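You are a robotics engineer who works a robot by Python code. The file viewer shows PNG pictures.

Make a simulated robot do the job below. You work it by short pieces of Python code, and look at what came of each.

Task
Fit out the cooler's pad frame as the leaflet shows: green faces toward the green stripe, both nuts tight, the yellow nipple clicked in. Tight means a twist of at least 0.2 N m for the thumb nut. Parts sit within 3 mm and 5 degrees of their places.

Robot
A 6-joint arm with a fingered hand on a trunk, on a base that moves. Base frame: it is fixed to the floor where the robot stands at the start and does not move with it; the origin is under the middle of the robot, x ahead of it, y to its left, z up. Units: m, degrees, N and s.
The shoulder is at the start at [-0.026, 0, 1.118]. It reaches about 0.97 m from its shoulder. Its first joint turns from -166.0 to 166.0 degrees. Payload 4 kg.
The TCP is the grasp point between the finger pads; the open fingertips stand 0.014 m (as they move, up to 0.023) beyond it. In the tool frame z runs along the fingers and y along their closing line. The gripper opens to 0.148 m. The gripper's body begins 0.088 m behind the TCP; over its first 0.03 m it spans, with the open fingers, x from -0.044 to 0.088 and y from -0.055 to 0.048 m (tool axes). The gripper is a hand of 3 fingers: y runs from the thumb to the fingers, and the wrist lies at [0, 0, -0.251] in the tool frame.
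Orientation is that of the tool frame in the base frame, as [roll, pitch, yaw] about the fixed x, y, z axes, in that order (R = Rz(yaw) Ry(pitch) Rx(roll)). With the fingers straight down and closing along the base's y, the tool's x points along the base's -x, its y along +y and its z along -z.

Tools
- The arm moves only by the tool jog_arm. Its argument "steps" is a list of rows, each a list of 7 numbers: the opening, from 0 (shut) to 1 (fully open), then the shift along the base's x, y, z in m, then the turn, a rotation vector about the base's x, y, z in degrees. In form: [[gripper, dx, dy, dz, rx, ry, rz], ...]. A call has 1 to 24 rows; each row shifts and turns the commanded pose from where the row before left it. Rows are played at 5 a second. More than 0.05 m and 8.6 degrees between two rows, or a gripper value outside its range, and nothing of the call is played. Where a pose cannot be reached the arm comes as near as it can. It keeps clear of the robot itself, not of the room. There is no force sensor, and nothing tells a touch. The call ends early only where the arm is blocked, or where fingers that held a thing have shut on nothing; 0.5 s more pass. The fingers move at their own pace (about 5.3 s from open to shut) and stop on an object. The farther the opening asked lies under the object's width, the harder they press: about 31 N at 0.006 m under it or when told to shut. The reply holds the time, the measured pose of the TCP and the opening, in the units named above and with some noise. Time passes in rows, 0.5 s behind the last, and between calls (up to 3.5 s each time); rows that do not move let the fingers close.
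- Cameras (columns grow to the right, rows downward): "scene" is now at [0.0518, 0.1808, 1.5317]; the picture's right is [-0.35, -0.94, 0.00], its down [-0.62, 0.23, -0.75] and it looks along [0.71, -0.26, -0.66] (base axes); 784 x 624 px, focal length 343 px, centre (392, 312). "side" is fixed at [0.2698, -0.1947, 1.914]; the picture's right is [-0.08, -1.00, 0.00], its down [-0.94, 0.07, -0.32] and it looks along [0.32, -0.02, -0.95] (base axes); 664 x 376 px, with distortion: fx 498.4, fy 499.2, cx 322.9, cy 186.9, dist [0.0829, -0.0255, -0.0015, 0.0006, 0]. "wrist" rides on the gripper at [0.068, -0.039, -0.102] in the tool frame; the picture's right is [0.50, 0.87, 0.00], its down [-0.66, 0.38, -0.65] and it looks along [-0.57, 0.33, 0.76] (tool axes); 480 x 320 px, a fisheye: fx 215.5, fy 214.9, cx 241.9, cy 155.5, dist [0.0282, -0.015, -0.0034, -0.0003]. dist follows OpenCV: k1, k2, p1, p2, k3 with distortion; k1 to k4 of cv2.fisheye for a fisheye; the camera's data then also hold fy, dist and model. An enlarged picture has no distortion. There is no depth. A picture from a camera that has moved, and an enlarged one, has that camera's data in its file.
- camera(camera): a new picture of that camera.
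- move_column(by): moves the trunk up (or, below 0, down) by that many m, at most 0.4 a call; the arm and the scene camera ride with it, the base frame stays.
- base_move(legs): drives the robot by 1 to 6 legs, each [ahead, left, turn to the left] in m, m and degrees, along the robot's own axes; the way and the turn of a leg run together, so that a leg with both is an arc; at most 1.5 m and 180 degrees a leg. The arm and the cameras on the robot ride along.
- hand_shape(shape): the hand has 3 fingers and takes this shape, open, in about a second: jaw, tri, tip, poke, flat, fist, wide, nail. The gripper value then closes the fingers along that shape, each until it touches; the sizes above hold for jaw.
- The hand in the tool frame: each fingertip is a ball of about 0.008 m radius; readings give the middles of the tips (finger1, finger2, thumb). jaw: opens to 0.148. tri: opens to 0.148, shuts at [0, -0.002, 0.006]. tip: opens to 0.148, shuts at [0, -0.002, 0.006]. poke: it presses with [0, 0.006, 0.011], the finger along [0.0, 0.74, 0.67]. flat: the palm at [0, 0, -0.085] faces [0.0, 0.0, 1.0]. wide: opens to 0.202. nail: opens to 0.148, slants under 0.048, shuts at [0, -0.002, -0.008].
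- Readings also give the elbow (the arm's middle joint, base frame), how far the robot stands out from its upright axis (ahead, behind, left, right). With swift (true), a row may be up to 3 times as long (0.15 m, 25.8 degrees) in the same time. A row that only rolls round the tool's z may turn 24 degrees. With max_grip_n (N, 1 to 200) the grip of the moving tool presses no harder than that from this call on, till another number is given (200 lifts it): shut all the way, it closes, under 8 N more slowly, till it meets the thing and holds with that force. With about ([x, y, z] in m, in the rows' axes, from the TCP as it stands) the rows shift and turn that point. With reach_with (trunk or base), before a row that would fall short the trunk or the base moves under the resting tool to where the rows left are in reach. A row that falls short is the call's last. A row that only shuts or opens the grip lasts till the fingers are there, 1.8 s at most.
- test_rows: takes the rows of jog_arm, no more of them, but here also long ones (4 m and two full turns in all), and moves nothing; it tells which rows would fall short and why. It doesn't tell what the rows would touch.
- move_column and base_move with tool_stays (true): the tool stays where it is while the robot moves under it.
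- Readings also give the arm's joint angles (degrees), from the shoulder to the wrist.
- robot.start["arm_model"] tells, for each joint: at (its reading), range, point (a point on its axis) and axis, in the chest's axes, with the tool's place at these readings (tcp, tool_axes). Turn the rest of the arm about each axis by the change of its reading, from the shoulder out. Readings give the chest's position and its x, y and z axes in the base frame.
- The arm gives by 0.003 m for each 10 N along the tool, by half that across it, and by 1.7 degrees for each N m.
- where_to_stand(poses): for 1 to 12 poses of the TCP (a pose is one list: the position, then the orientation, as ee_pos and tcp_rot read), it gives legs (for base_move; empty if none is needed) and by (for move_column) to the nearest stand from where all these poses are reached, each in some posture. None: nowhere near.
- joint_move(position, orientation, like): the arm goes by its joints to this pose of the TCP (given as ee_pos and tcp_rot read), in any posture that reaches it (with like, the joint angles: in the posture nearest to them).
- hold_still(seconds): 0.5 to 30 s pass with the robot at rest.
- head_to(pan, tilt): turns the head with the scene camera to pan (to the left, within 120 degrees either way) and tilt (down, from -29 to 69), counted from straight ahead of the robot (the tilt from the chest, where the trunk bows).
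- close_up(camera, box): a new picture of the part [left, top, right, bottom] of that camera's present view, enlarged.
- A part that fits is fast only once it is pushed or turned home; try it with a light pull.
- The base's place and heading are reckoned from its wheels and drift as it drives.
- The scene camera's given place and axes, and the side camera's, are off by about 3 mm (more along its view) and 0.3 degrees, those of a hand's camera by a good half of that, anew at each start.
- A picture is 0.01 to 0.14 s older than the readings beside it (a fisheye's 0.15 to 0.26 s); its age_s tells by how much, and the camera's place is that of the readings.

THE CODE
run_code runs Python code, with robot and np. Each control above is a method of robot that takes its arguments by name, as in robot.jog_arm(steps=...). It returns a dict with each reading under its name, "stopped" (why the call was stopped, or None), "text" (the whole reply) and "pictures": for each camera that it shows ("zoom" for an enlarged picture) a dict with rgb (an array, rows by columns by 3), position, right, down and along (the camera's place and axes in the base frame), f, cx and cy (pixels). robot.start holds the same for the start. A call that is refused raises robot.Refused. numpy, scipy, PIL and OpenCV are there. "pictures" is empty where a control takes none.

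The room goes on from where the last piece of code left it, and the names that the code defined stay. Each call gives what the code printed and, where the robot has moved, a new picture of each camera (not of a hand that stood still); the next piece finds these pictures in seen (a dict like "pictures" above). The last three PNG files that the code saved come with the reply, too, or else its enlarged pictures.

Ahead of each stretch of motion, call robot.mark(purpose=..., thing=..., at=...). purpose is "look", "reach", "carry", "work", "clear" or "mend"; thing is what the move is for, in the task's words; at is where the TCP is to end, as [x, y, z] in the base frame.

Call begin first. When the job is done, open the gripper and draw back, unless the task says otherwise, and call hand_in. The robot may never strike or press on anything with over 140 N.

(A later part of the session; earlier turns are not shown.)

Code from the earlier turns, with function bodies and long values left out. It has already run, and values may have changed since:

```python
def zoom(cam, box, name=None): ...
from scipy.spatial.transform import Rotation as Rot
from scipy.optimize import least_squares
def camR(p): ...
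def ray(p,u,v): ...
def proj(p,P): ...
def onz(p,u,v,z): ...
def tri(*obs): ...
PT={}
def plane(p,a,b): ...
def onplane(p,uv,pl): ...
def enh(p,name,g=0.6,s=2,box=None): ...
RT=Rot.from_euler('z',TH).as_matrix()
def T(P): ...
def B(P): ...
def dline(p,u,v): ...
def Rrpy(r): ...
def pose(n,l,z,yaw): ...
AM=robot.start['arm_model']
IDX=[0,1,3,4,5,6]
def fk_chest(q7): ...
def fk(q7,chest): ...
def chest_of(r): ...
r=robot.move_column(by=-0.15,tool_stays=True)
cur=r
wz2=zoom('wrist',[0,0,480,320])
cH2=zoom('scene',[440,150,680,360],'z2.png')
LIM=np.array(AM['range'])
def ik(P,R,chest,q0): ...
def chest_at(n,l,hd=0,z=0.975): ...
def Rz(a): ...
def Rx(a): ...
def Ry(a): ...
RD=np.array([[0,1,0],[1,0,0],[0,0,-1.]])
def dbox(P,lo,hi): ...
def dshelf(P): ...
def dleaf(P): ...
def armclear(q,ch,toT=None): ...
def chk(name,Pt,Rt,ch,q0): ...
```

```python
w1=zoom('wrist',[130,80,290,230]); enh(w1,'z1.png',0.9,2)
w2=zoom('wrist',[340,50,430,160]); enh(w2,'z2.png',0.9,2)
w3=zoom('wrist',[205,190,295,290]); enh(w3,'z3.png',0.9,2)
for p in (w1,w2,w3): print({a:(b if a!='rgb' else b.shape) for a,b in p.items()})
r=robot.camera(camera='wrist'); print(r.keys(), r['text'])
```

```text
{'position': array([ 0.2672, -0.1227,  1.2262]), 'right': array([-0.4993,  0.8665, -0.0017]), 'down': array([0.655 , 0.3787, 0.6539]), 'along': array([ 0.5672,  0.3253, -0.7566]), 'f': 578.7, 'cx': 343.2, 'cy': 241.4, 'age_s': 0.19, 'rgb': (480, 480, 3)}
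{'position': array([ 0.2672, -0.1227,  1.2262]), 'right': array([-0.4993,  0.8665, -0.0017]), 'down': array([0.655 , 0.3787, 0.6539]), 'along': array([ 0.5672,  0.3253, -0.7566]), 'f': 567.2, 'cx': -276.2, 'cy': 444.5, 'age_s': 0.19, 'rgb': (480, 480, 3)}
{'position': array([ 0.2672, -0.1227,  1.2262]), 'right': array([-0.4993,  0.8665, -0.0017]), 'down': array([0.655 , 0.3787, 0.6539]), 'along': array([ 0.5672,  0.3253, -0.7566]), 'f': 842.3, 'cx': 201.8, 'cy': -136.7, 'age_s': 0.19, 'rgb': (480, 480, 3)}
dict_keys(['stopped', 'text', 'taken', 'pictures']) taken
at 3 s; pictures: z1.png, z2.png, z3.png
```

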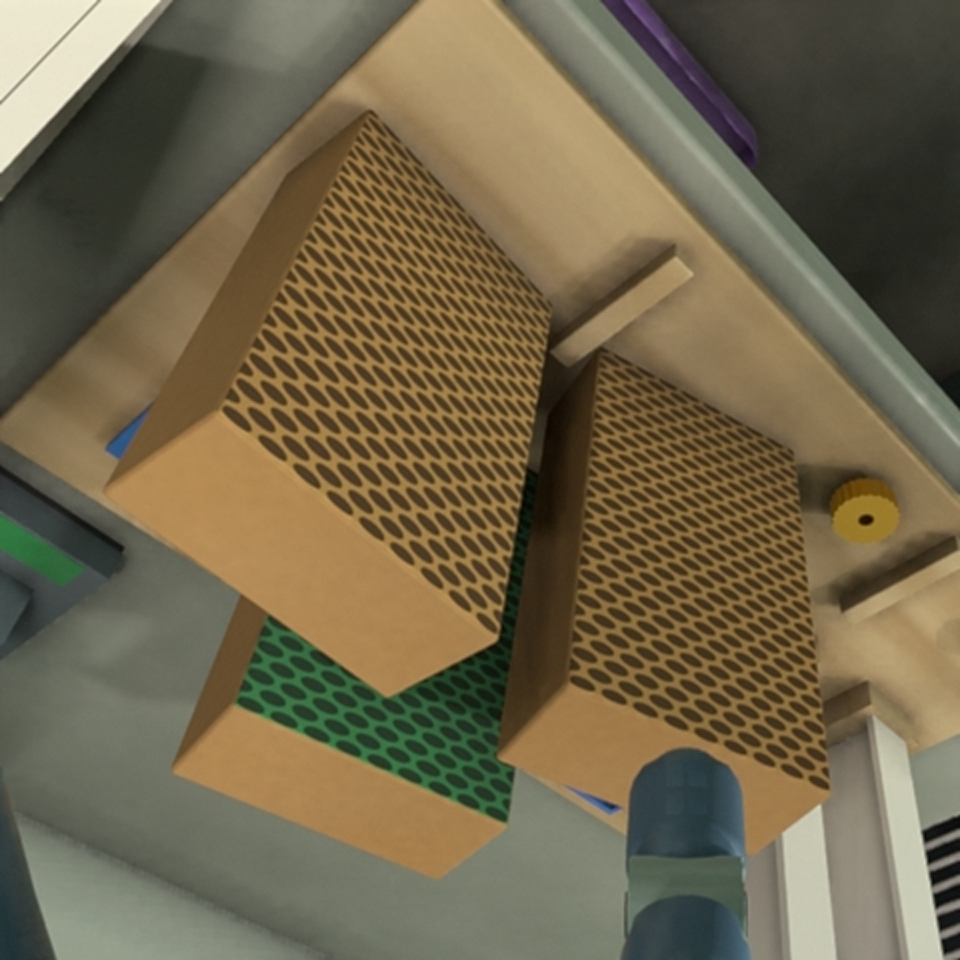

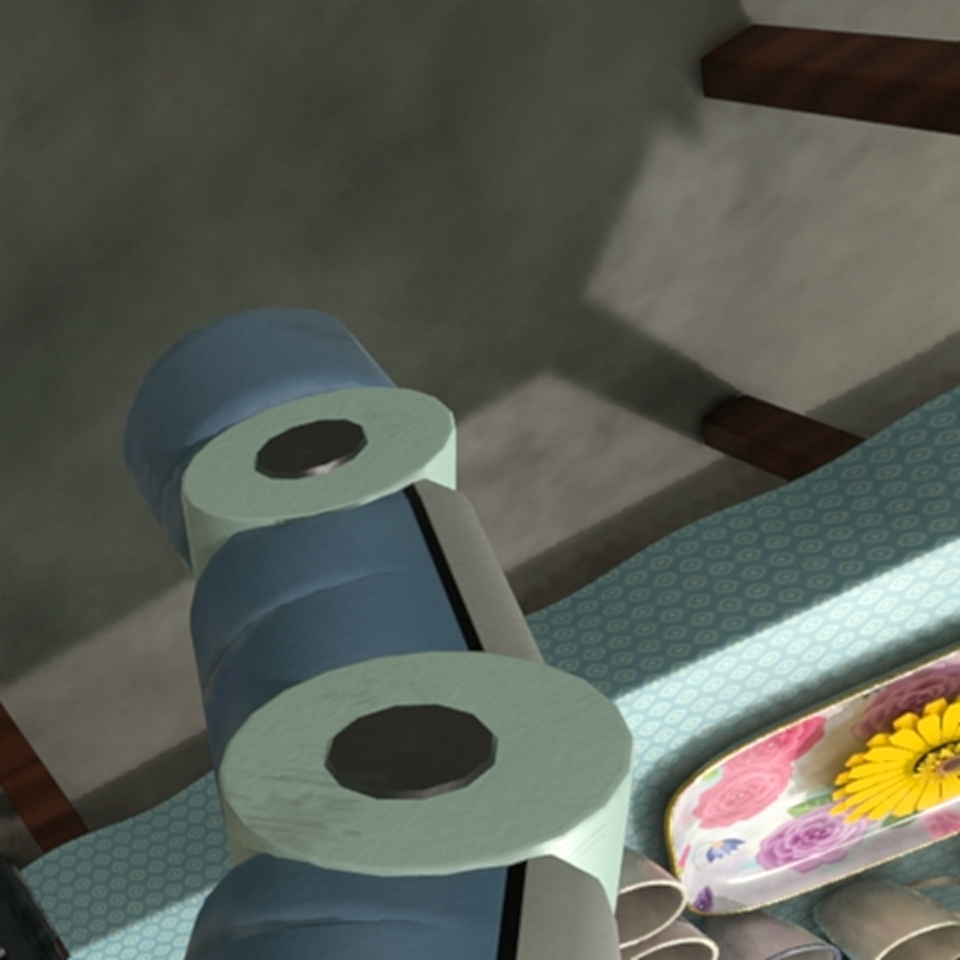

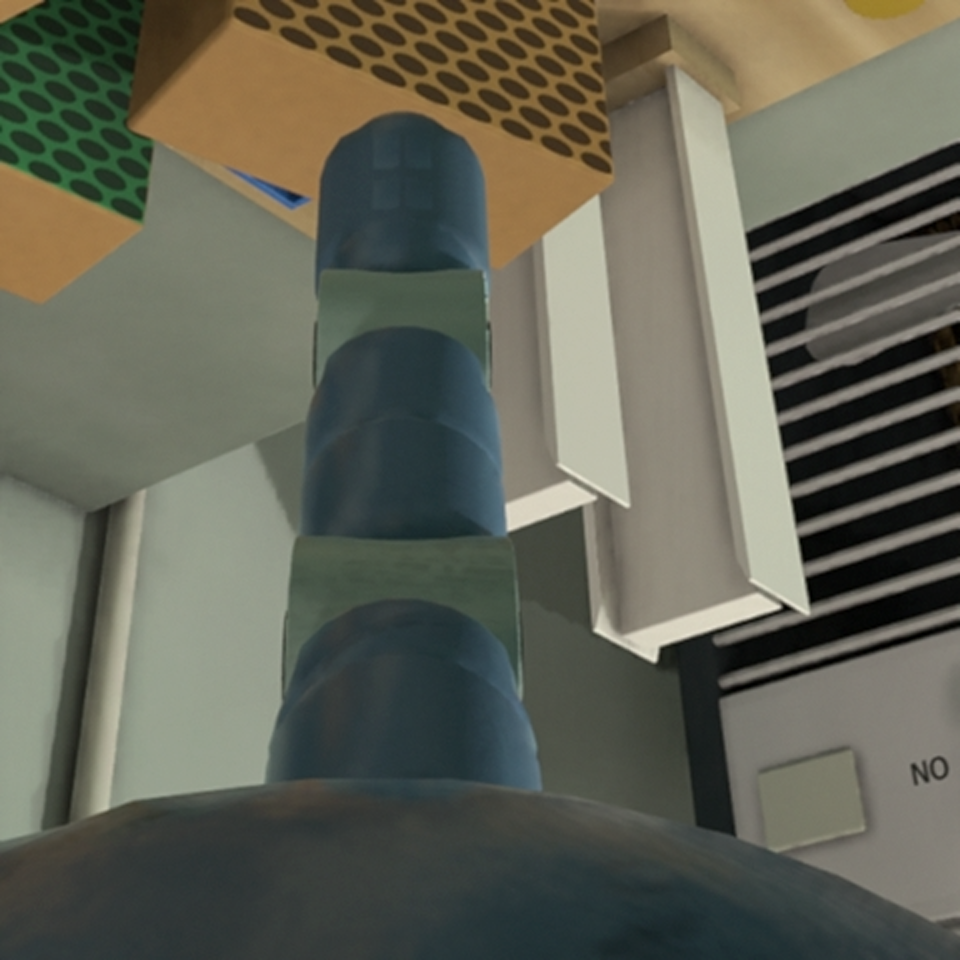

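```python
for k,uv in {'B FR':(220,410),'B FL':(499,640),'B BR':(105,490),'A FL':(830,792),'C BR':(174,770),'B botFR':(371,110)}.items(): print(k,proj(w1,PT[k])[0]*2,uv)
from scipy.ndimage import gaussian_filter1d
from scipy.spatial.transform import Slerp
class ST: pass
st=ST()
def sync(r):
    global cur
    cur=r; st.P=np.array(r['ee_pos'],float); st.R=Rrpy(r['tcp_rot'])
sync(cur); st.g=1.0
def plan(wps,v=0.04,w=7.5,blend=0.6,ramp=2.5,start=None):
    """wps: list of (P,R,g) in base frame; returns list of poses, corners rounded, soft start and stop"""
    W_=[start or (st.P,st.R,st.g)]
    for P,R,g in wps: W_.append((W_[-1][0] if P is None else np.array(P,float),W_[-1][1] if R is None else R,W_[-1][2] if g is None else g))
    ts=[0]
    for a,b in zip(W_,W_[1:]): ts.append(ts[-1]+max(np.linalg.norm(b[0]-a[0])/v,np.degrees(Rot.from_matrix(b[1]@a[1].T).magnitude())/w,0.02))
    L=ts[-1];N=600;u=np.linspace(0,L,N)
    X=np.c_[[np.interp(u,ts,[x[0][i] for x in W_]) for i in range(3)]+[np.interp(u,ts,[x[2] for x in W_])]].T
    Q=Slerp(ts,Rot.from_matrix([x[1] for x in W_]))(u).as_quat()
    for i in range(1,N):
        if Q[i]@Q[i-1]<0: Q[i]*=-1
    X=np.c_[X,Q]
    if len(W_)>2 and blend>0:
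        Xp=np.r_[2*X[0]-X[:0:-1],X,2*X[-1]-X[-2::-1]];X=gaussian_filter1d(Xp,min(blend/L*N,N/5),axis=0)[N-1:2*N-1]
    ramp=min(ramp,L);n=max(1,int(np.ceil(L+ramp-0.3)))
    t=np.linspace(0,n,400);vel=np.minimum(1,np.minimum(t,n-t)/max(ramp,1e-6));s=np.cumsum(vel);s=s/s[-1]*L
    out=[]
    for k in range(1,n+1):
        x=np.array([np.interp(np.interp(k,t,s),u,X[:,j]) for j in range(8)]);out.append((x[:3],Rot.from_quat(x[4:]).as_matrix(),float(np.clip(x[3],0,1))))
    return out
def rows_of(path):
    rows=[];P,R=st.P,st.R
    for p,r_,g in path:
        rows.append([round(float(g),4)]+[float(x) for x in p-P]+[float(x) for x in Rot.from_matrix(r_@R.T).as_rotvec(degrees=True)]);P,R=p,r_
    return rows
def brief(r):
    print('t',r['time'],'stopped',r['stopped'],'T',T(r['ee_pos']),'err mm',((np.array(r['ee_pos'])-st.P)@RT*1000).round(1),'rot err',(Rot.from_matrix(Rrpy(r['tcp_rot'])@st.R.T).as_rotvec(degrees=True)@RT).round(2),'w',r['grip_width'],'q',r['joint angles'],'chest',r['chest position'])
def play(path,**kw):
    global cur
    k=int(np.ceil(len(path)/24));m=int(np.ceil(len(path)/k))
    for i in range(0,len(path),m):
        ch=path[i:i+m];r=robot.jog_arm(steps=rows_of(ch),**kw);cur=r
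        st.P,st.R,st.g=ch[-1];brief(r)
        if r['stopped']: print(r['text']);raise RuntimeError('stopped')
    return r
def go(wps,v=0.04,w=7.5,blend=0.6,ramp=2.5,**kw): return play(plan(wps,v,w,blend,ramp),**kw)
path=plan([([0.33,0.12,1.115],Rz(45)@RD,0.65),([0.26,0.314,1.105],RD,0.36)],v=0.045,w=8)
print(len(path),robot.test_rows(steps=rows_of(path))['text'])
r=play(path)
tb=B([0.235,-0.01,0]);print(tb)
```

```text
B FR [223.6911 389.1392] (220, 410)
B FL [497.217  613.4784] (499, 640)
B BR [111.1702 470.0929] (105, 490)
A FL [820.3265 769.6887] (830, 792)
C BR [177.4117 747.0696] (174, 770)
B botFR [373.7921  99.617 ] (371, 110)
14 every row is in reach
fingertips at the last pose, as now bent (base frame): [[0.303, 0.384, 1.099], [0.302, 0.242, 1.099], [0.179, 0.313, 1.099]]
t 6.1 stopped None T [0.1365 0.3846 1.1048] err mm [ 0.9  0.1 -0.2] rot err [-0.38 -0.14 -0.1 ] w 0.0534 q [-56.5, -0.1, 0.0, 85.7, -10.2, 88.1, 56.4] chest [-0.0642, 0.0002, 0.9753]
[ 0.2171 -0.0905  0.    ]
at 6 s; pictures: scene, wrist, side
```

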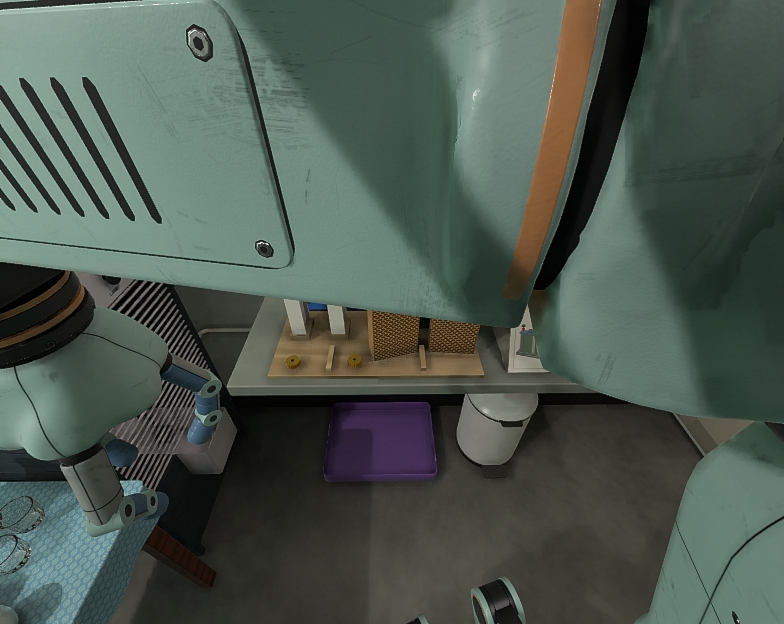

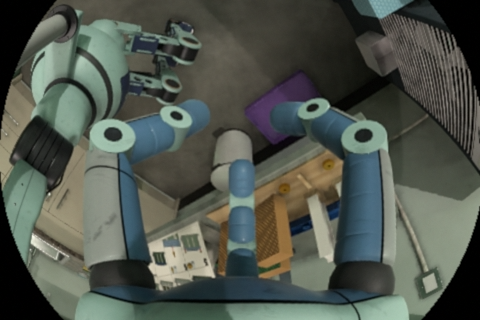

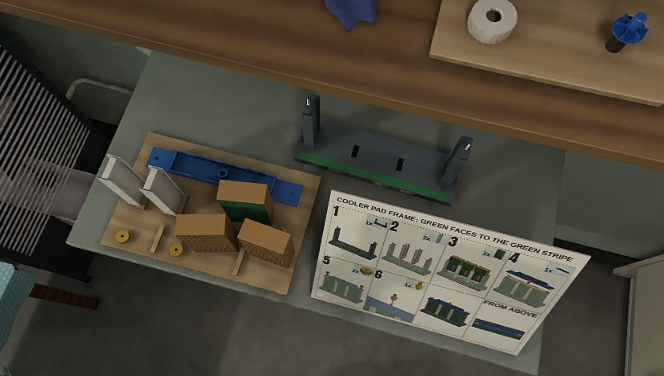

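```python
print(cur['text'])
for d in ([0,0.05,0],[-0.05,0.08,0],[-0.1,0.1,0],[-0.15,0.15,0],[0.025,0.08,-0.085],[-0.055,0.08,-0.23]):
    print(d,robot.test_rows(steps=[[0.36]+d+[0,0,0]])['text'].split('\n')[0])
wz3=zoom('wrist',[0,0,480,320]); enh(wz3,'z1.png',0.8,2)
w4=zoom('wrist',[245,150,365,275]); enh(w4,'z2.png',0.8,2)
sN=zoom('side',[205,160,316,250]); enh(sN,'z3.png',0.7,2)
```

```text
time: 6.1
ee_pos: [0.2609, 0.3138, 1.1048]
tcp_rot: [180.0, 0.4, 89.9]
grip_width: 0.0534
shape: jaw
fingertips: [[0.0285, 0.0173, 0.0048], [-0.028, 0.017, 0.0049], [0.0003, -0.0345, 0.0071]]
joint angles: [-56.5, -0.1, 0.0, 85.7, -10.2, 88.1, 56.4]
elbow: [0.0631, 0.0278, 1.3297]
joints allow a turn about the tool's z of: [110.0, -220.0]
trunk travel left (down, up): [-0.119, 0.198]
robot x, y, heading: [0.0013, -0.0002, -0.1]
stands out: [0.315, 0.317, 0.409, 0.26]
chest position: [-0.0642, 0.0002, 0.9753]
chest axes: [[0.9782, 0.0, -0.2078], [0.0, 1.0, 0.0001], [0.2078, -0.0001, 0.9782]]
head pan, tilt: [-20.3, 41.0]
[0, 0.05, 0] every row is in reach
[-0.05, 0.08, 0] every row is in reach
[-0.1, 0.1, 0] would fall short: row 1 (row 1: the arm would meet the robot's body; short by 0.017 m and 0.0 degrees; the last pose is in reach with the trunk moved by 0.05 m; with reach_with the robot looks for a place from which the rows are in reach)
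[-0.15, 0.15, 0] would fall short: row 1 (row 1: the arm would meet the robot's body; short by 0.088 m and 0.0 degrees; no clear posture reaches the last pose from here; it does with the base -0.071 m ahead and 0.071 to the left; it does with the tool turned by [0.0, 15.0, 0.0] degrees about the base axes; with reach_with the robot looks for a place from which the rows are in reach)
[0.025, 0.08, -0.085] every row is in reach
[-0.055, 0.08, -0.23] every row is in reach
at 6 s; pictures: scene, wrist, side, z1.png, z2.png, z3.png
```

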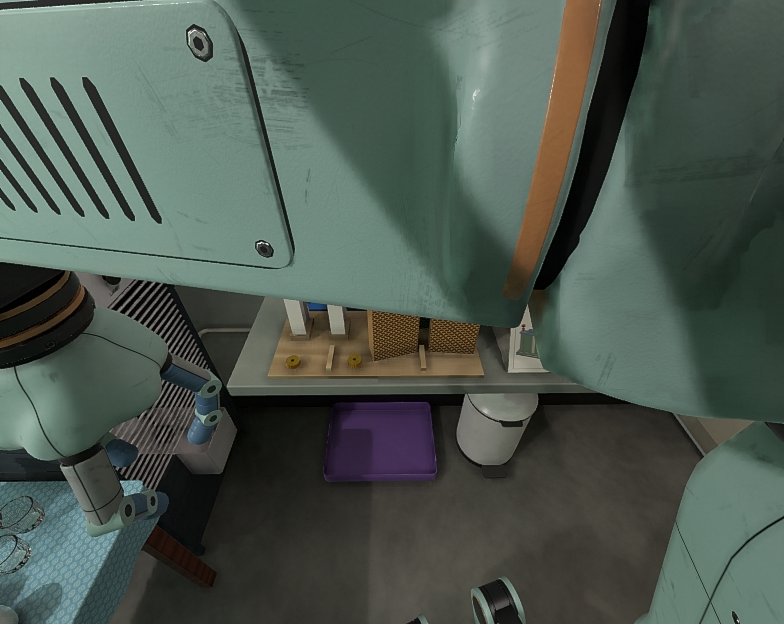

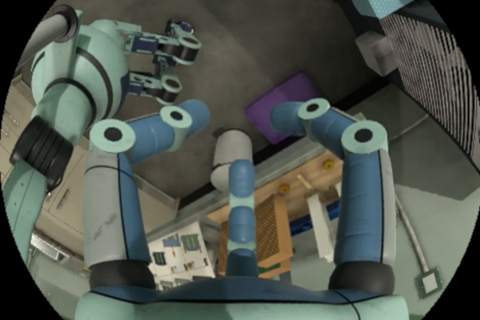

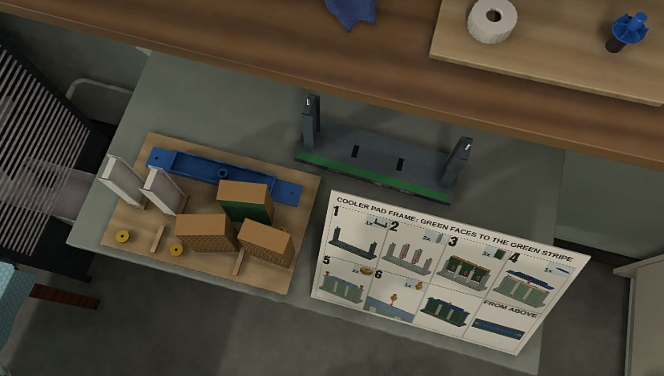

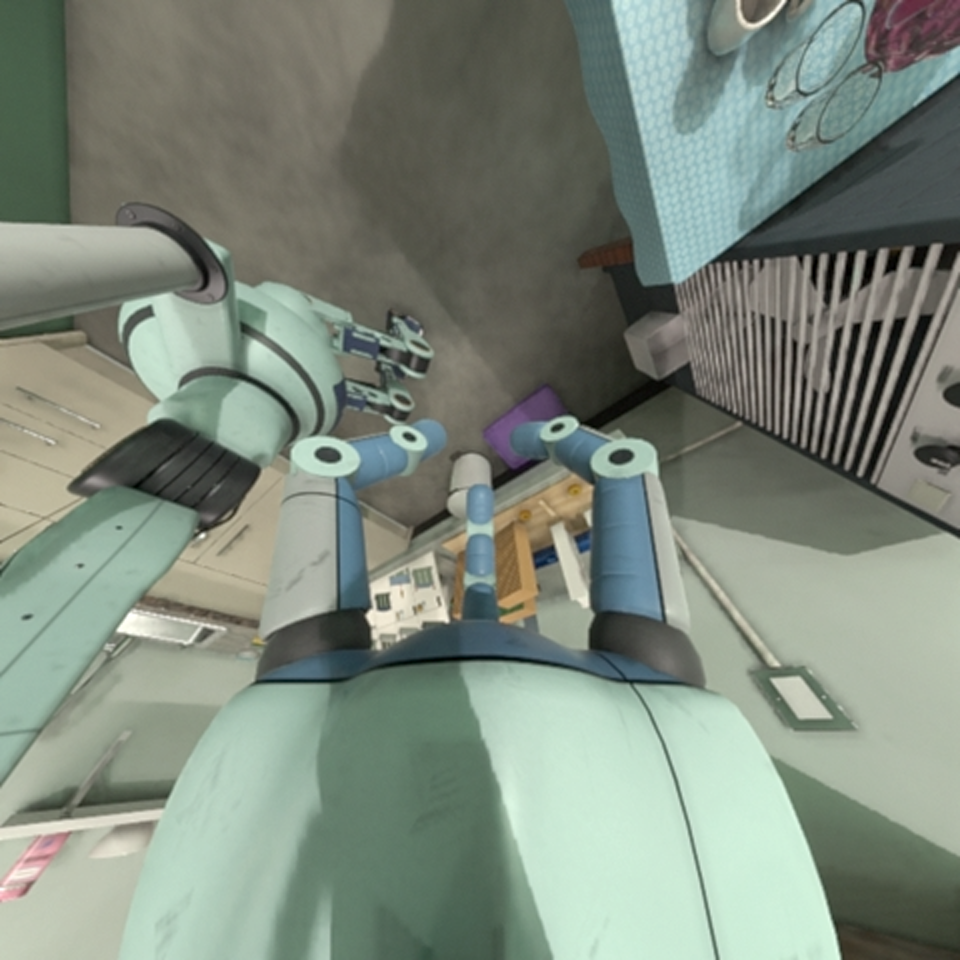

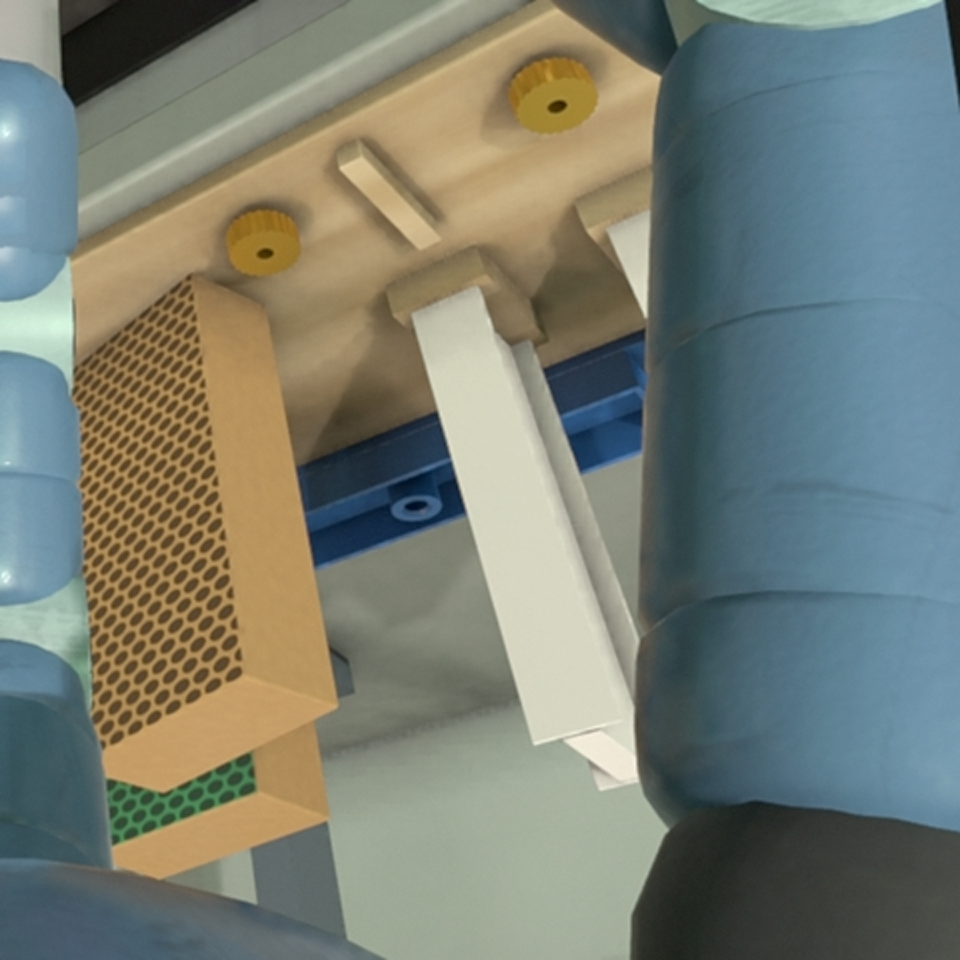

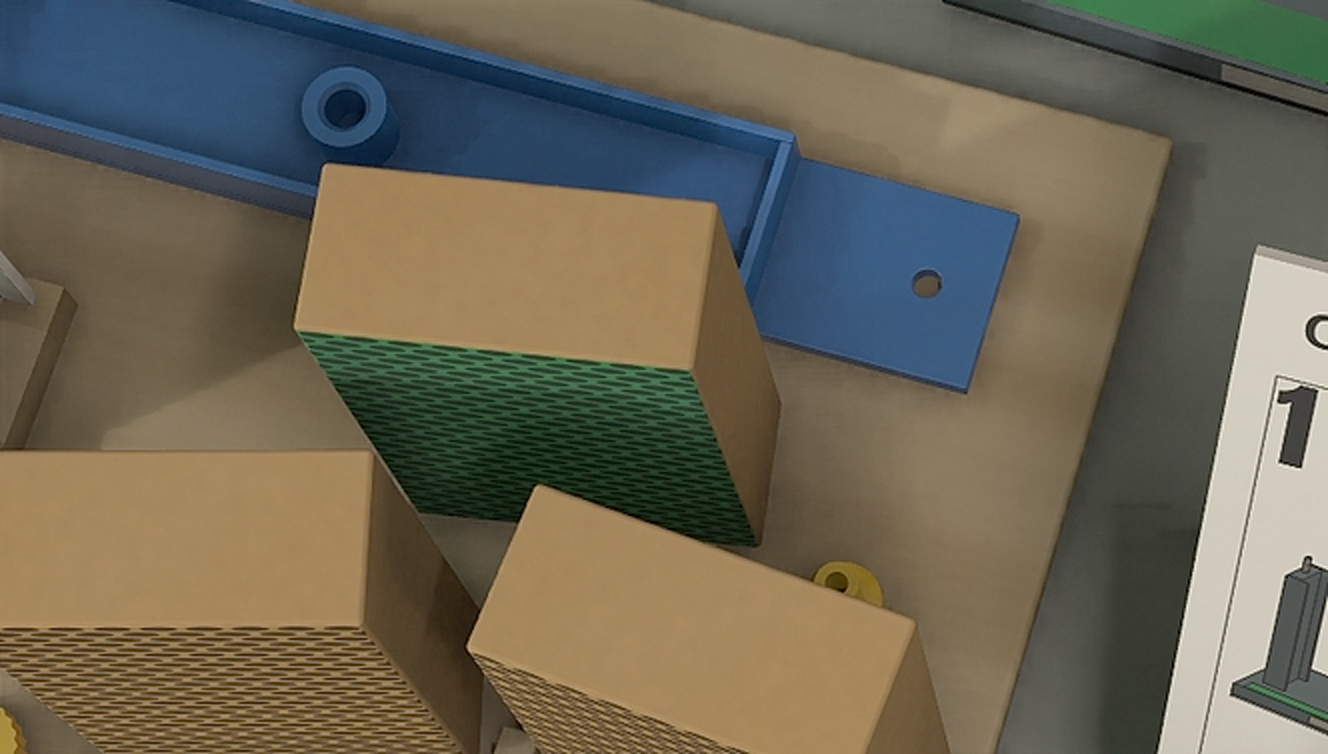

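```python
r_w4=cur
w5=zoom('wrist',[70,80,220,170]); w6=zoom('wrist',[260,80,410,170])
r=robot.base_move(legs=[[0.224,-0.08,0]]); print(r['text']); sync(r)
```

```text
time: 8.1
ee_pos: [0.4862, 0.2349, 1.1041]
tcp_rot: [-180.0, 0.3, 90.1]
grip_width: 0.0542
shape: jaw
fingertips: [[0.0293, 0.0171, 0.0051], [-0.0298, 0.0167, 0.005], [0.0003, -0.0345, 0.0071]]
joint angles: [-56.5, -0.2, 0.0, 85.7, -10.2, 88.0, 56.3]
elbow: [0.2877, -0.0501, 1.3282]
trunk travel left (down, up): [-0.119, 0.198]
robot x, y, heading: [0.2287, -0.0805, -0.2]
stands out: [0.315, 0.317, 0.409, 0.26]
chest position: [0.1613, -0.081, 0.9753]
chest axes: [[0.9781, -0.0011, -0.2081], [0.0011, 1.0, 0.0001], [0.2081, -0.0003, 0.9781]]
head pan, tilt: [-20.3, 41.1]
at 8 s; pictures: scene, wrist, side, 061_zoom.png, 062_zoom.png
```

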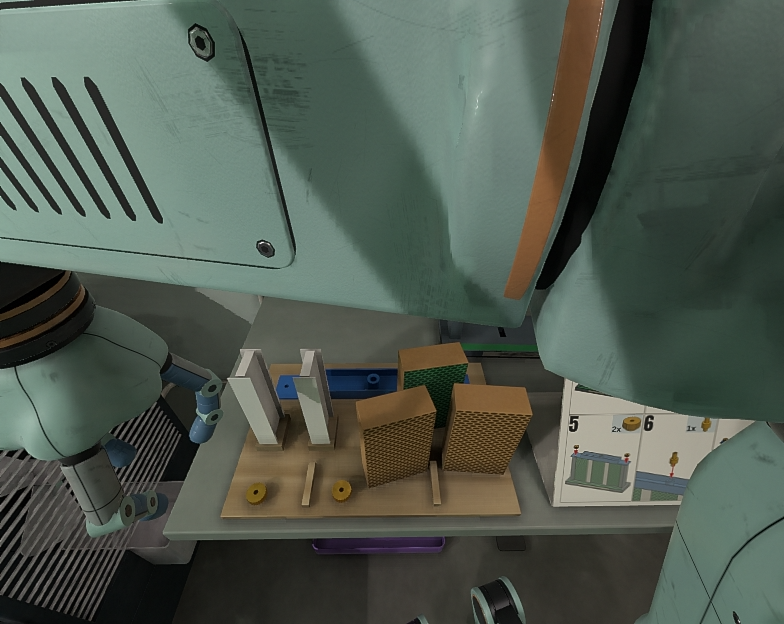

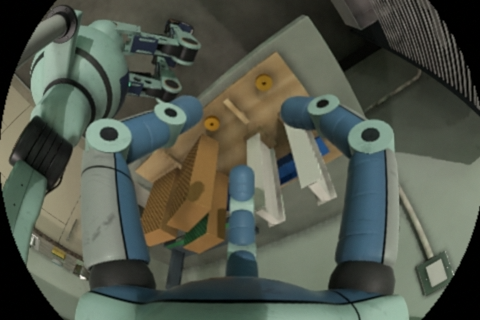

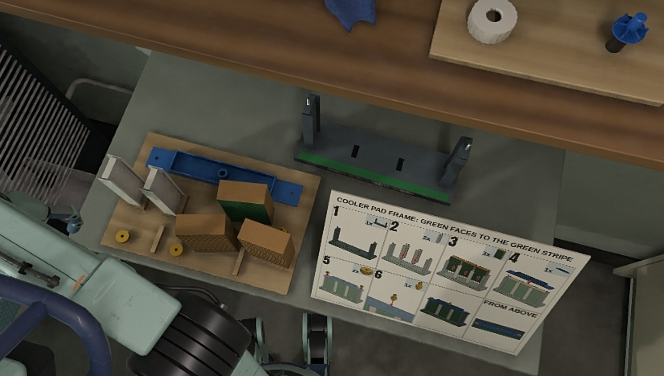

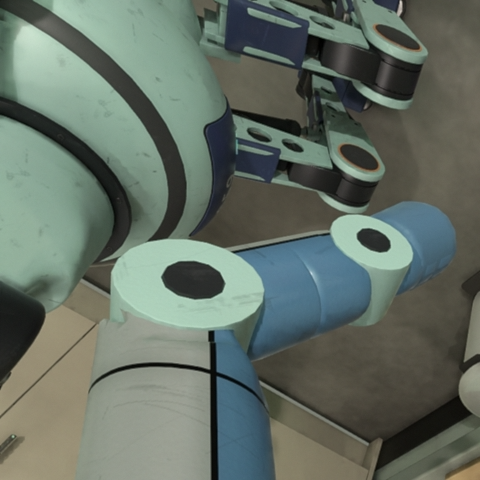

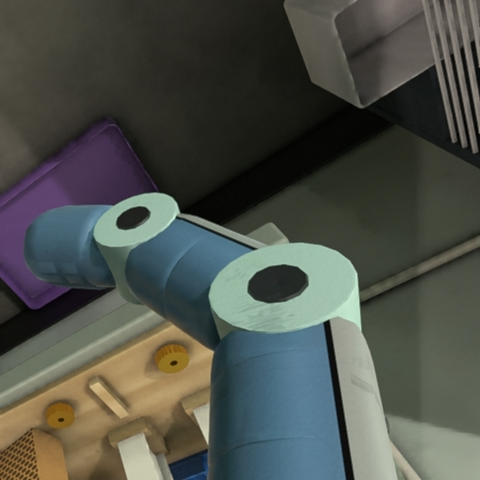

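```python
r_w7=cur
w7=zoom('wrist',[235,60,375,235]); enh(w7,'z1.png',0.9,2)
w8=zoom('wrist',[125,110,255,265]); enh(w8,'z2.png',0.9,2)
c3=zoom('scene',[215,330,545,530]); enh(c3,'z3.png',0.9,2,box=(0,90,784,560))
```

```text
at 8 s; pictures: z1.png, z2.png, z3.png
```

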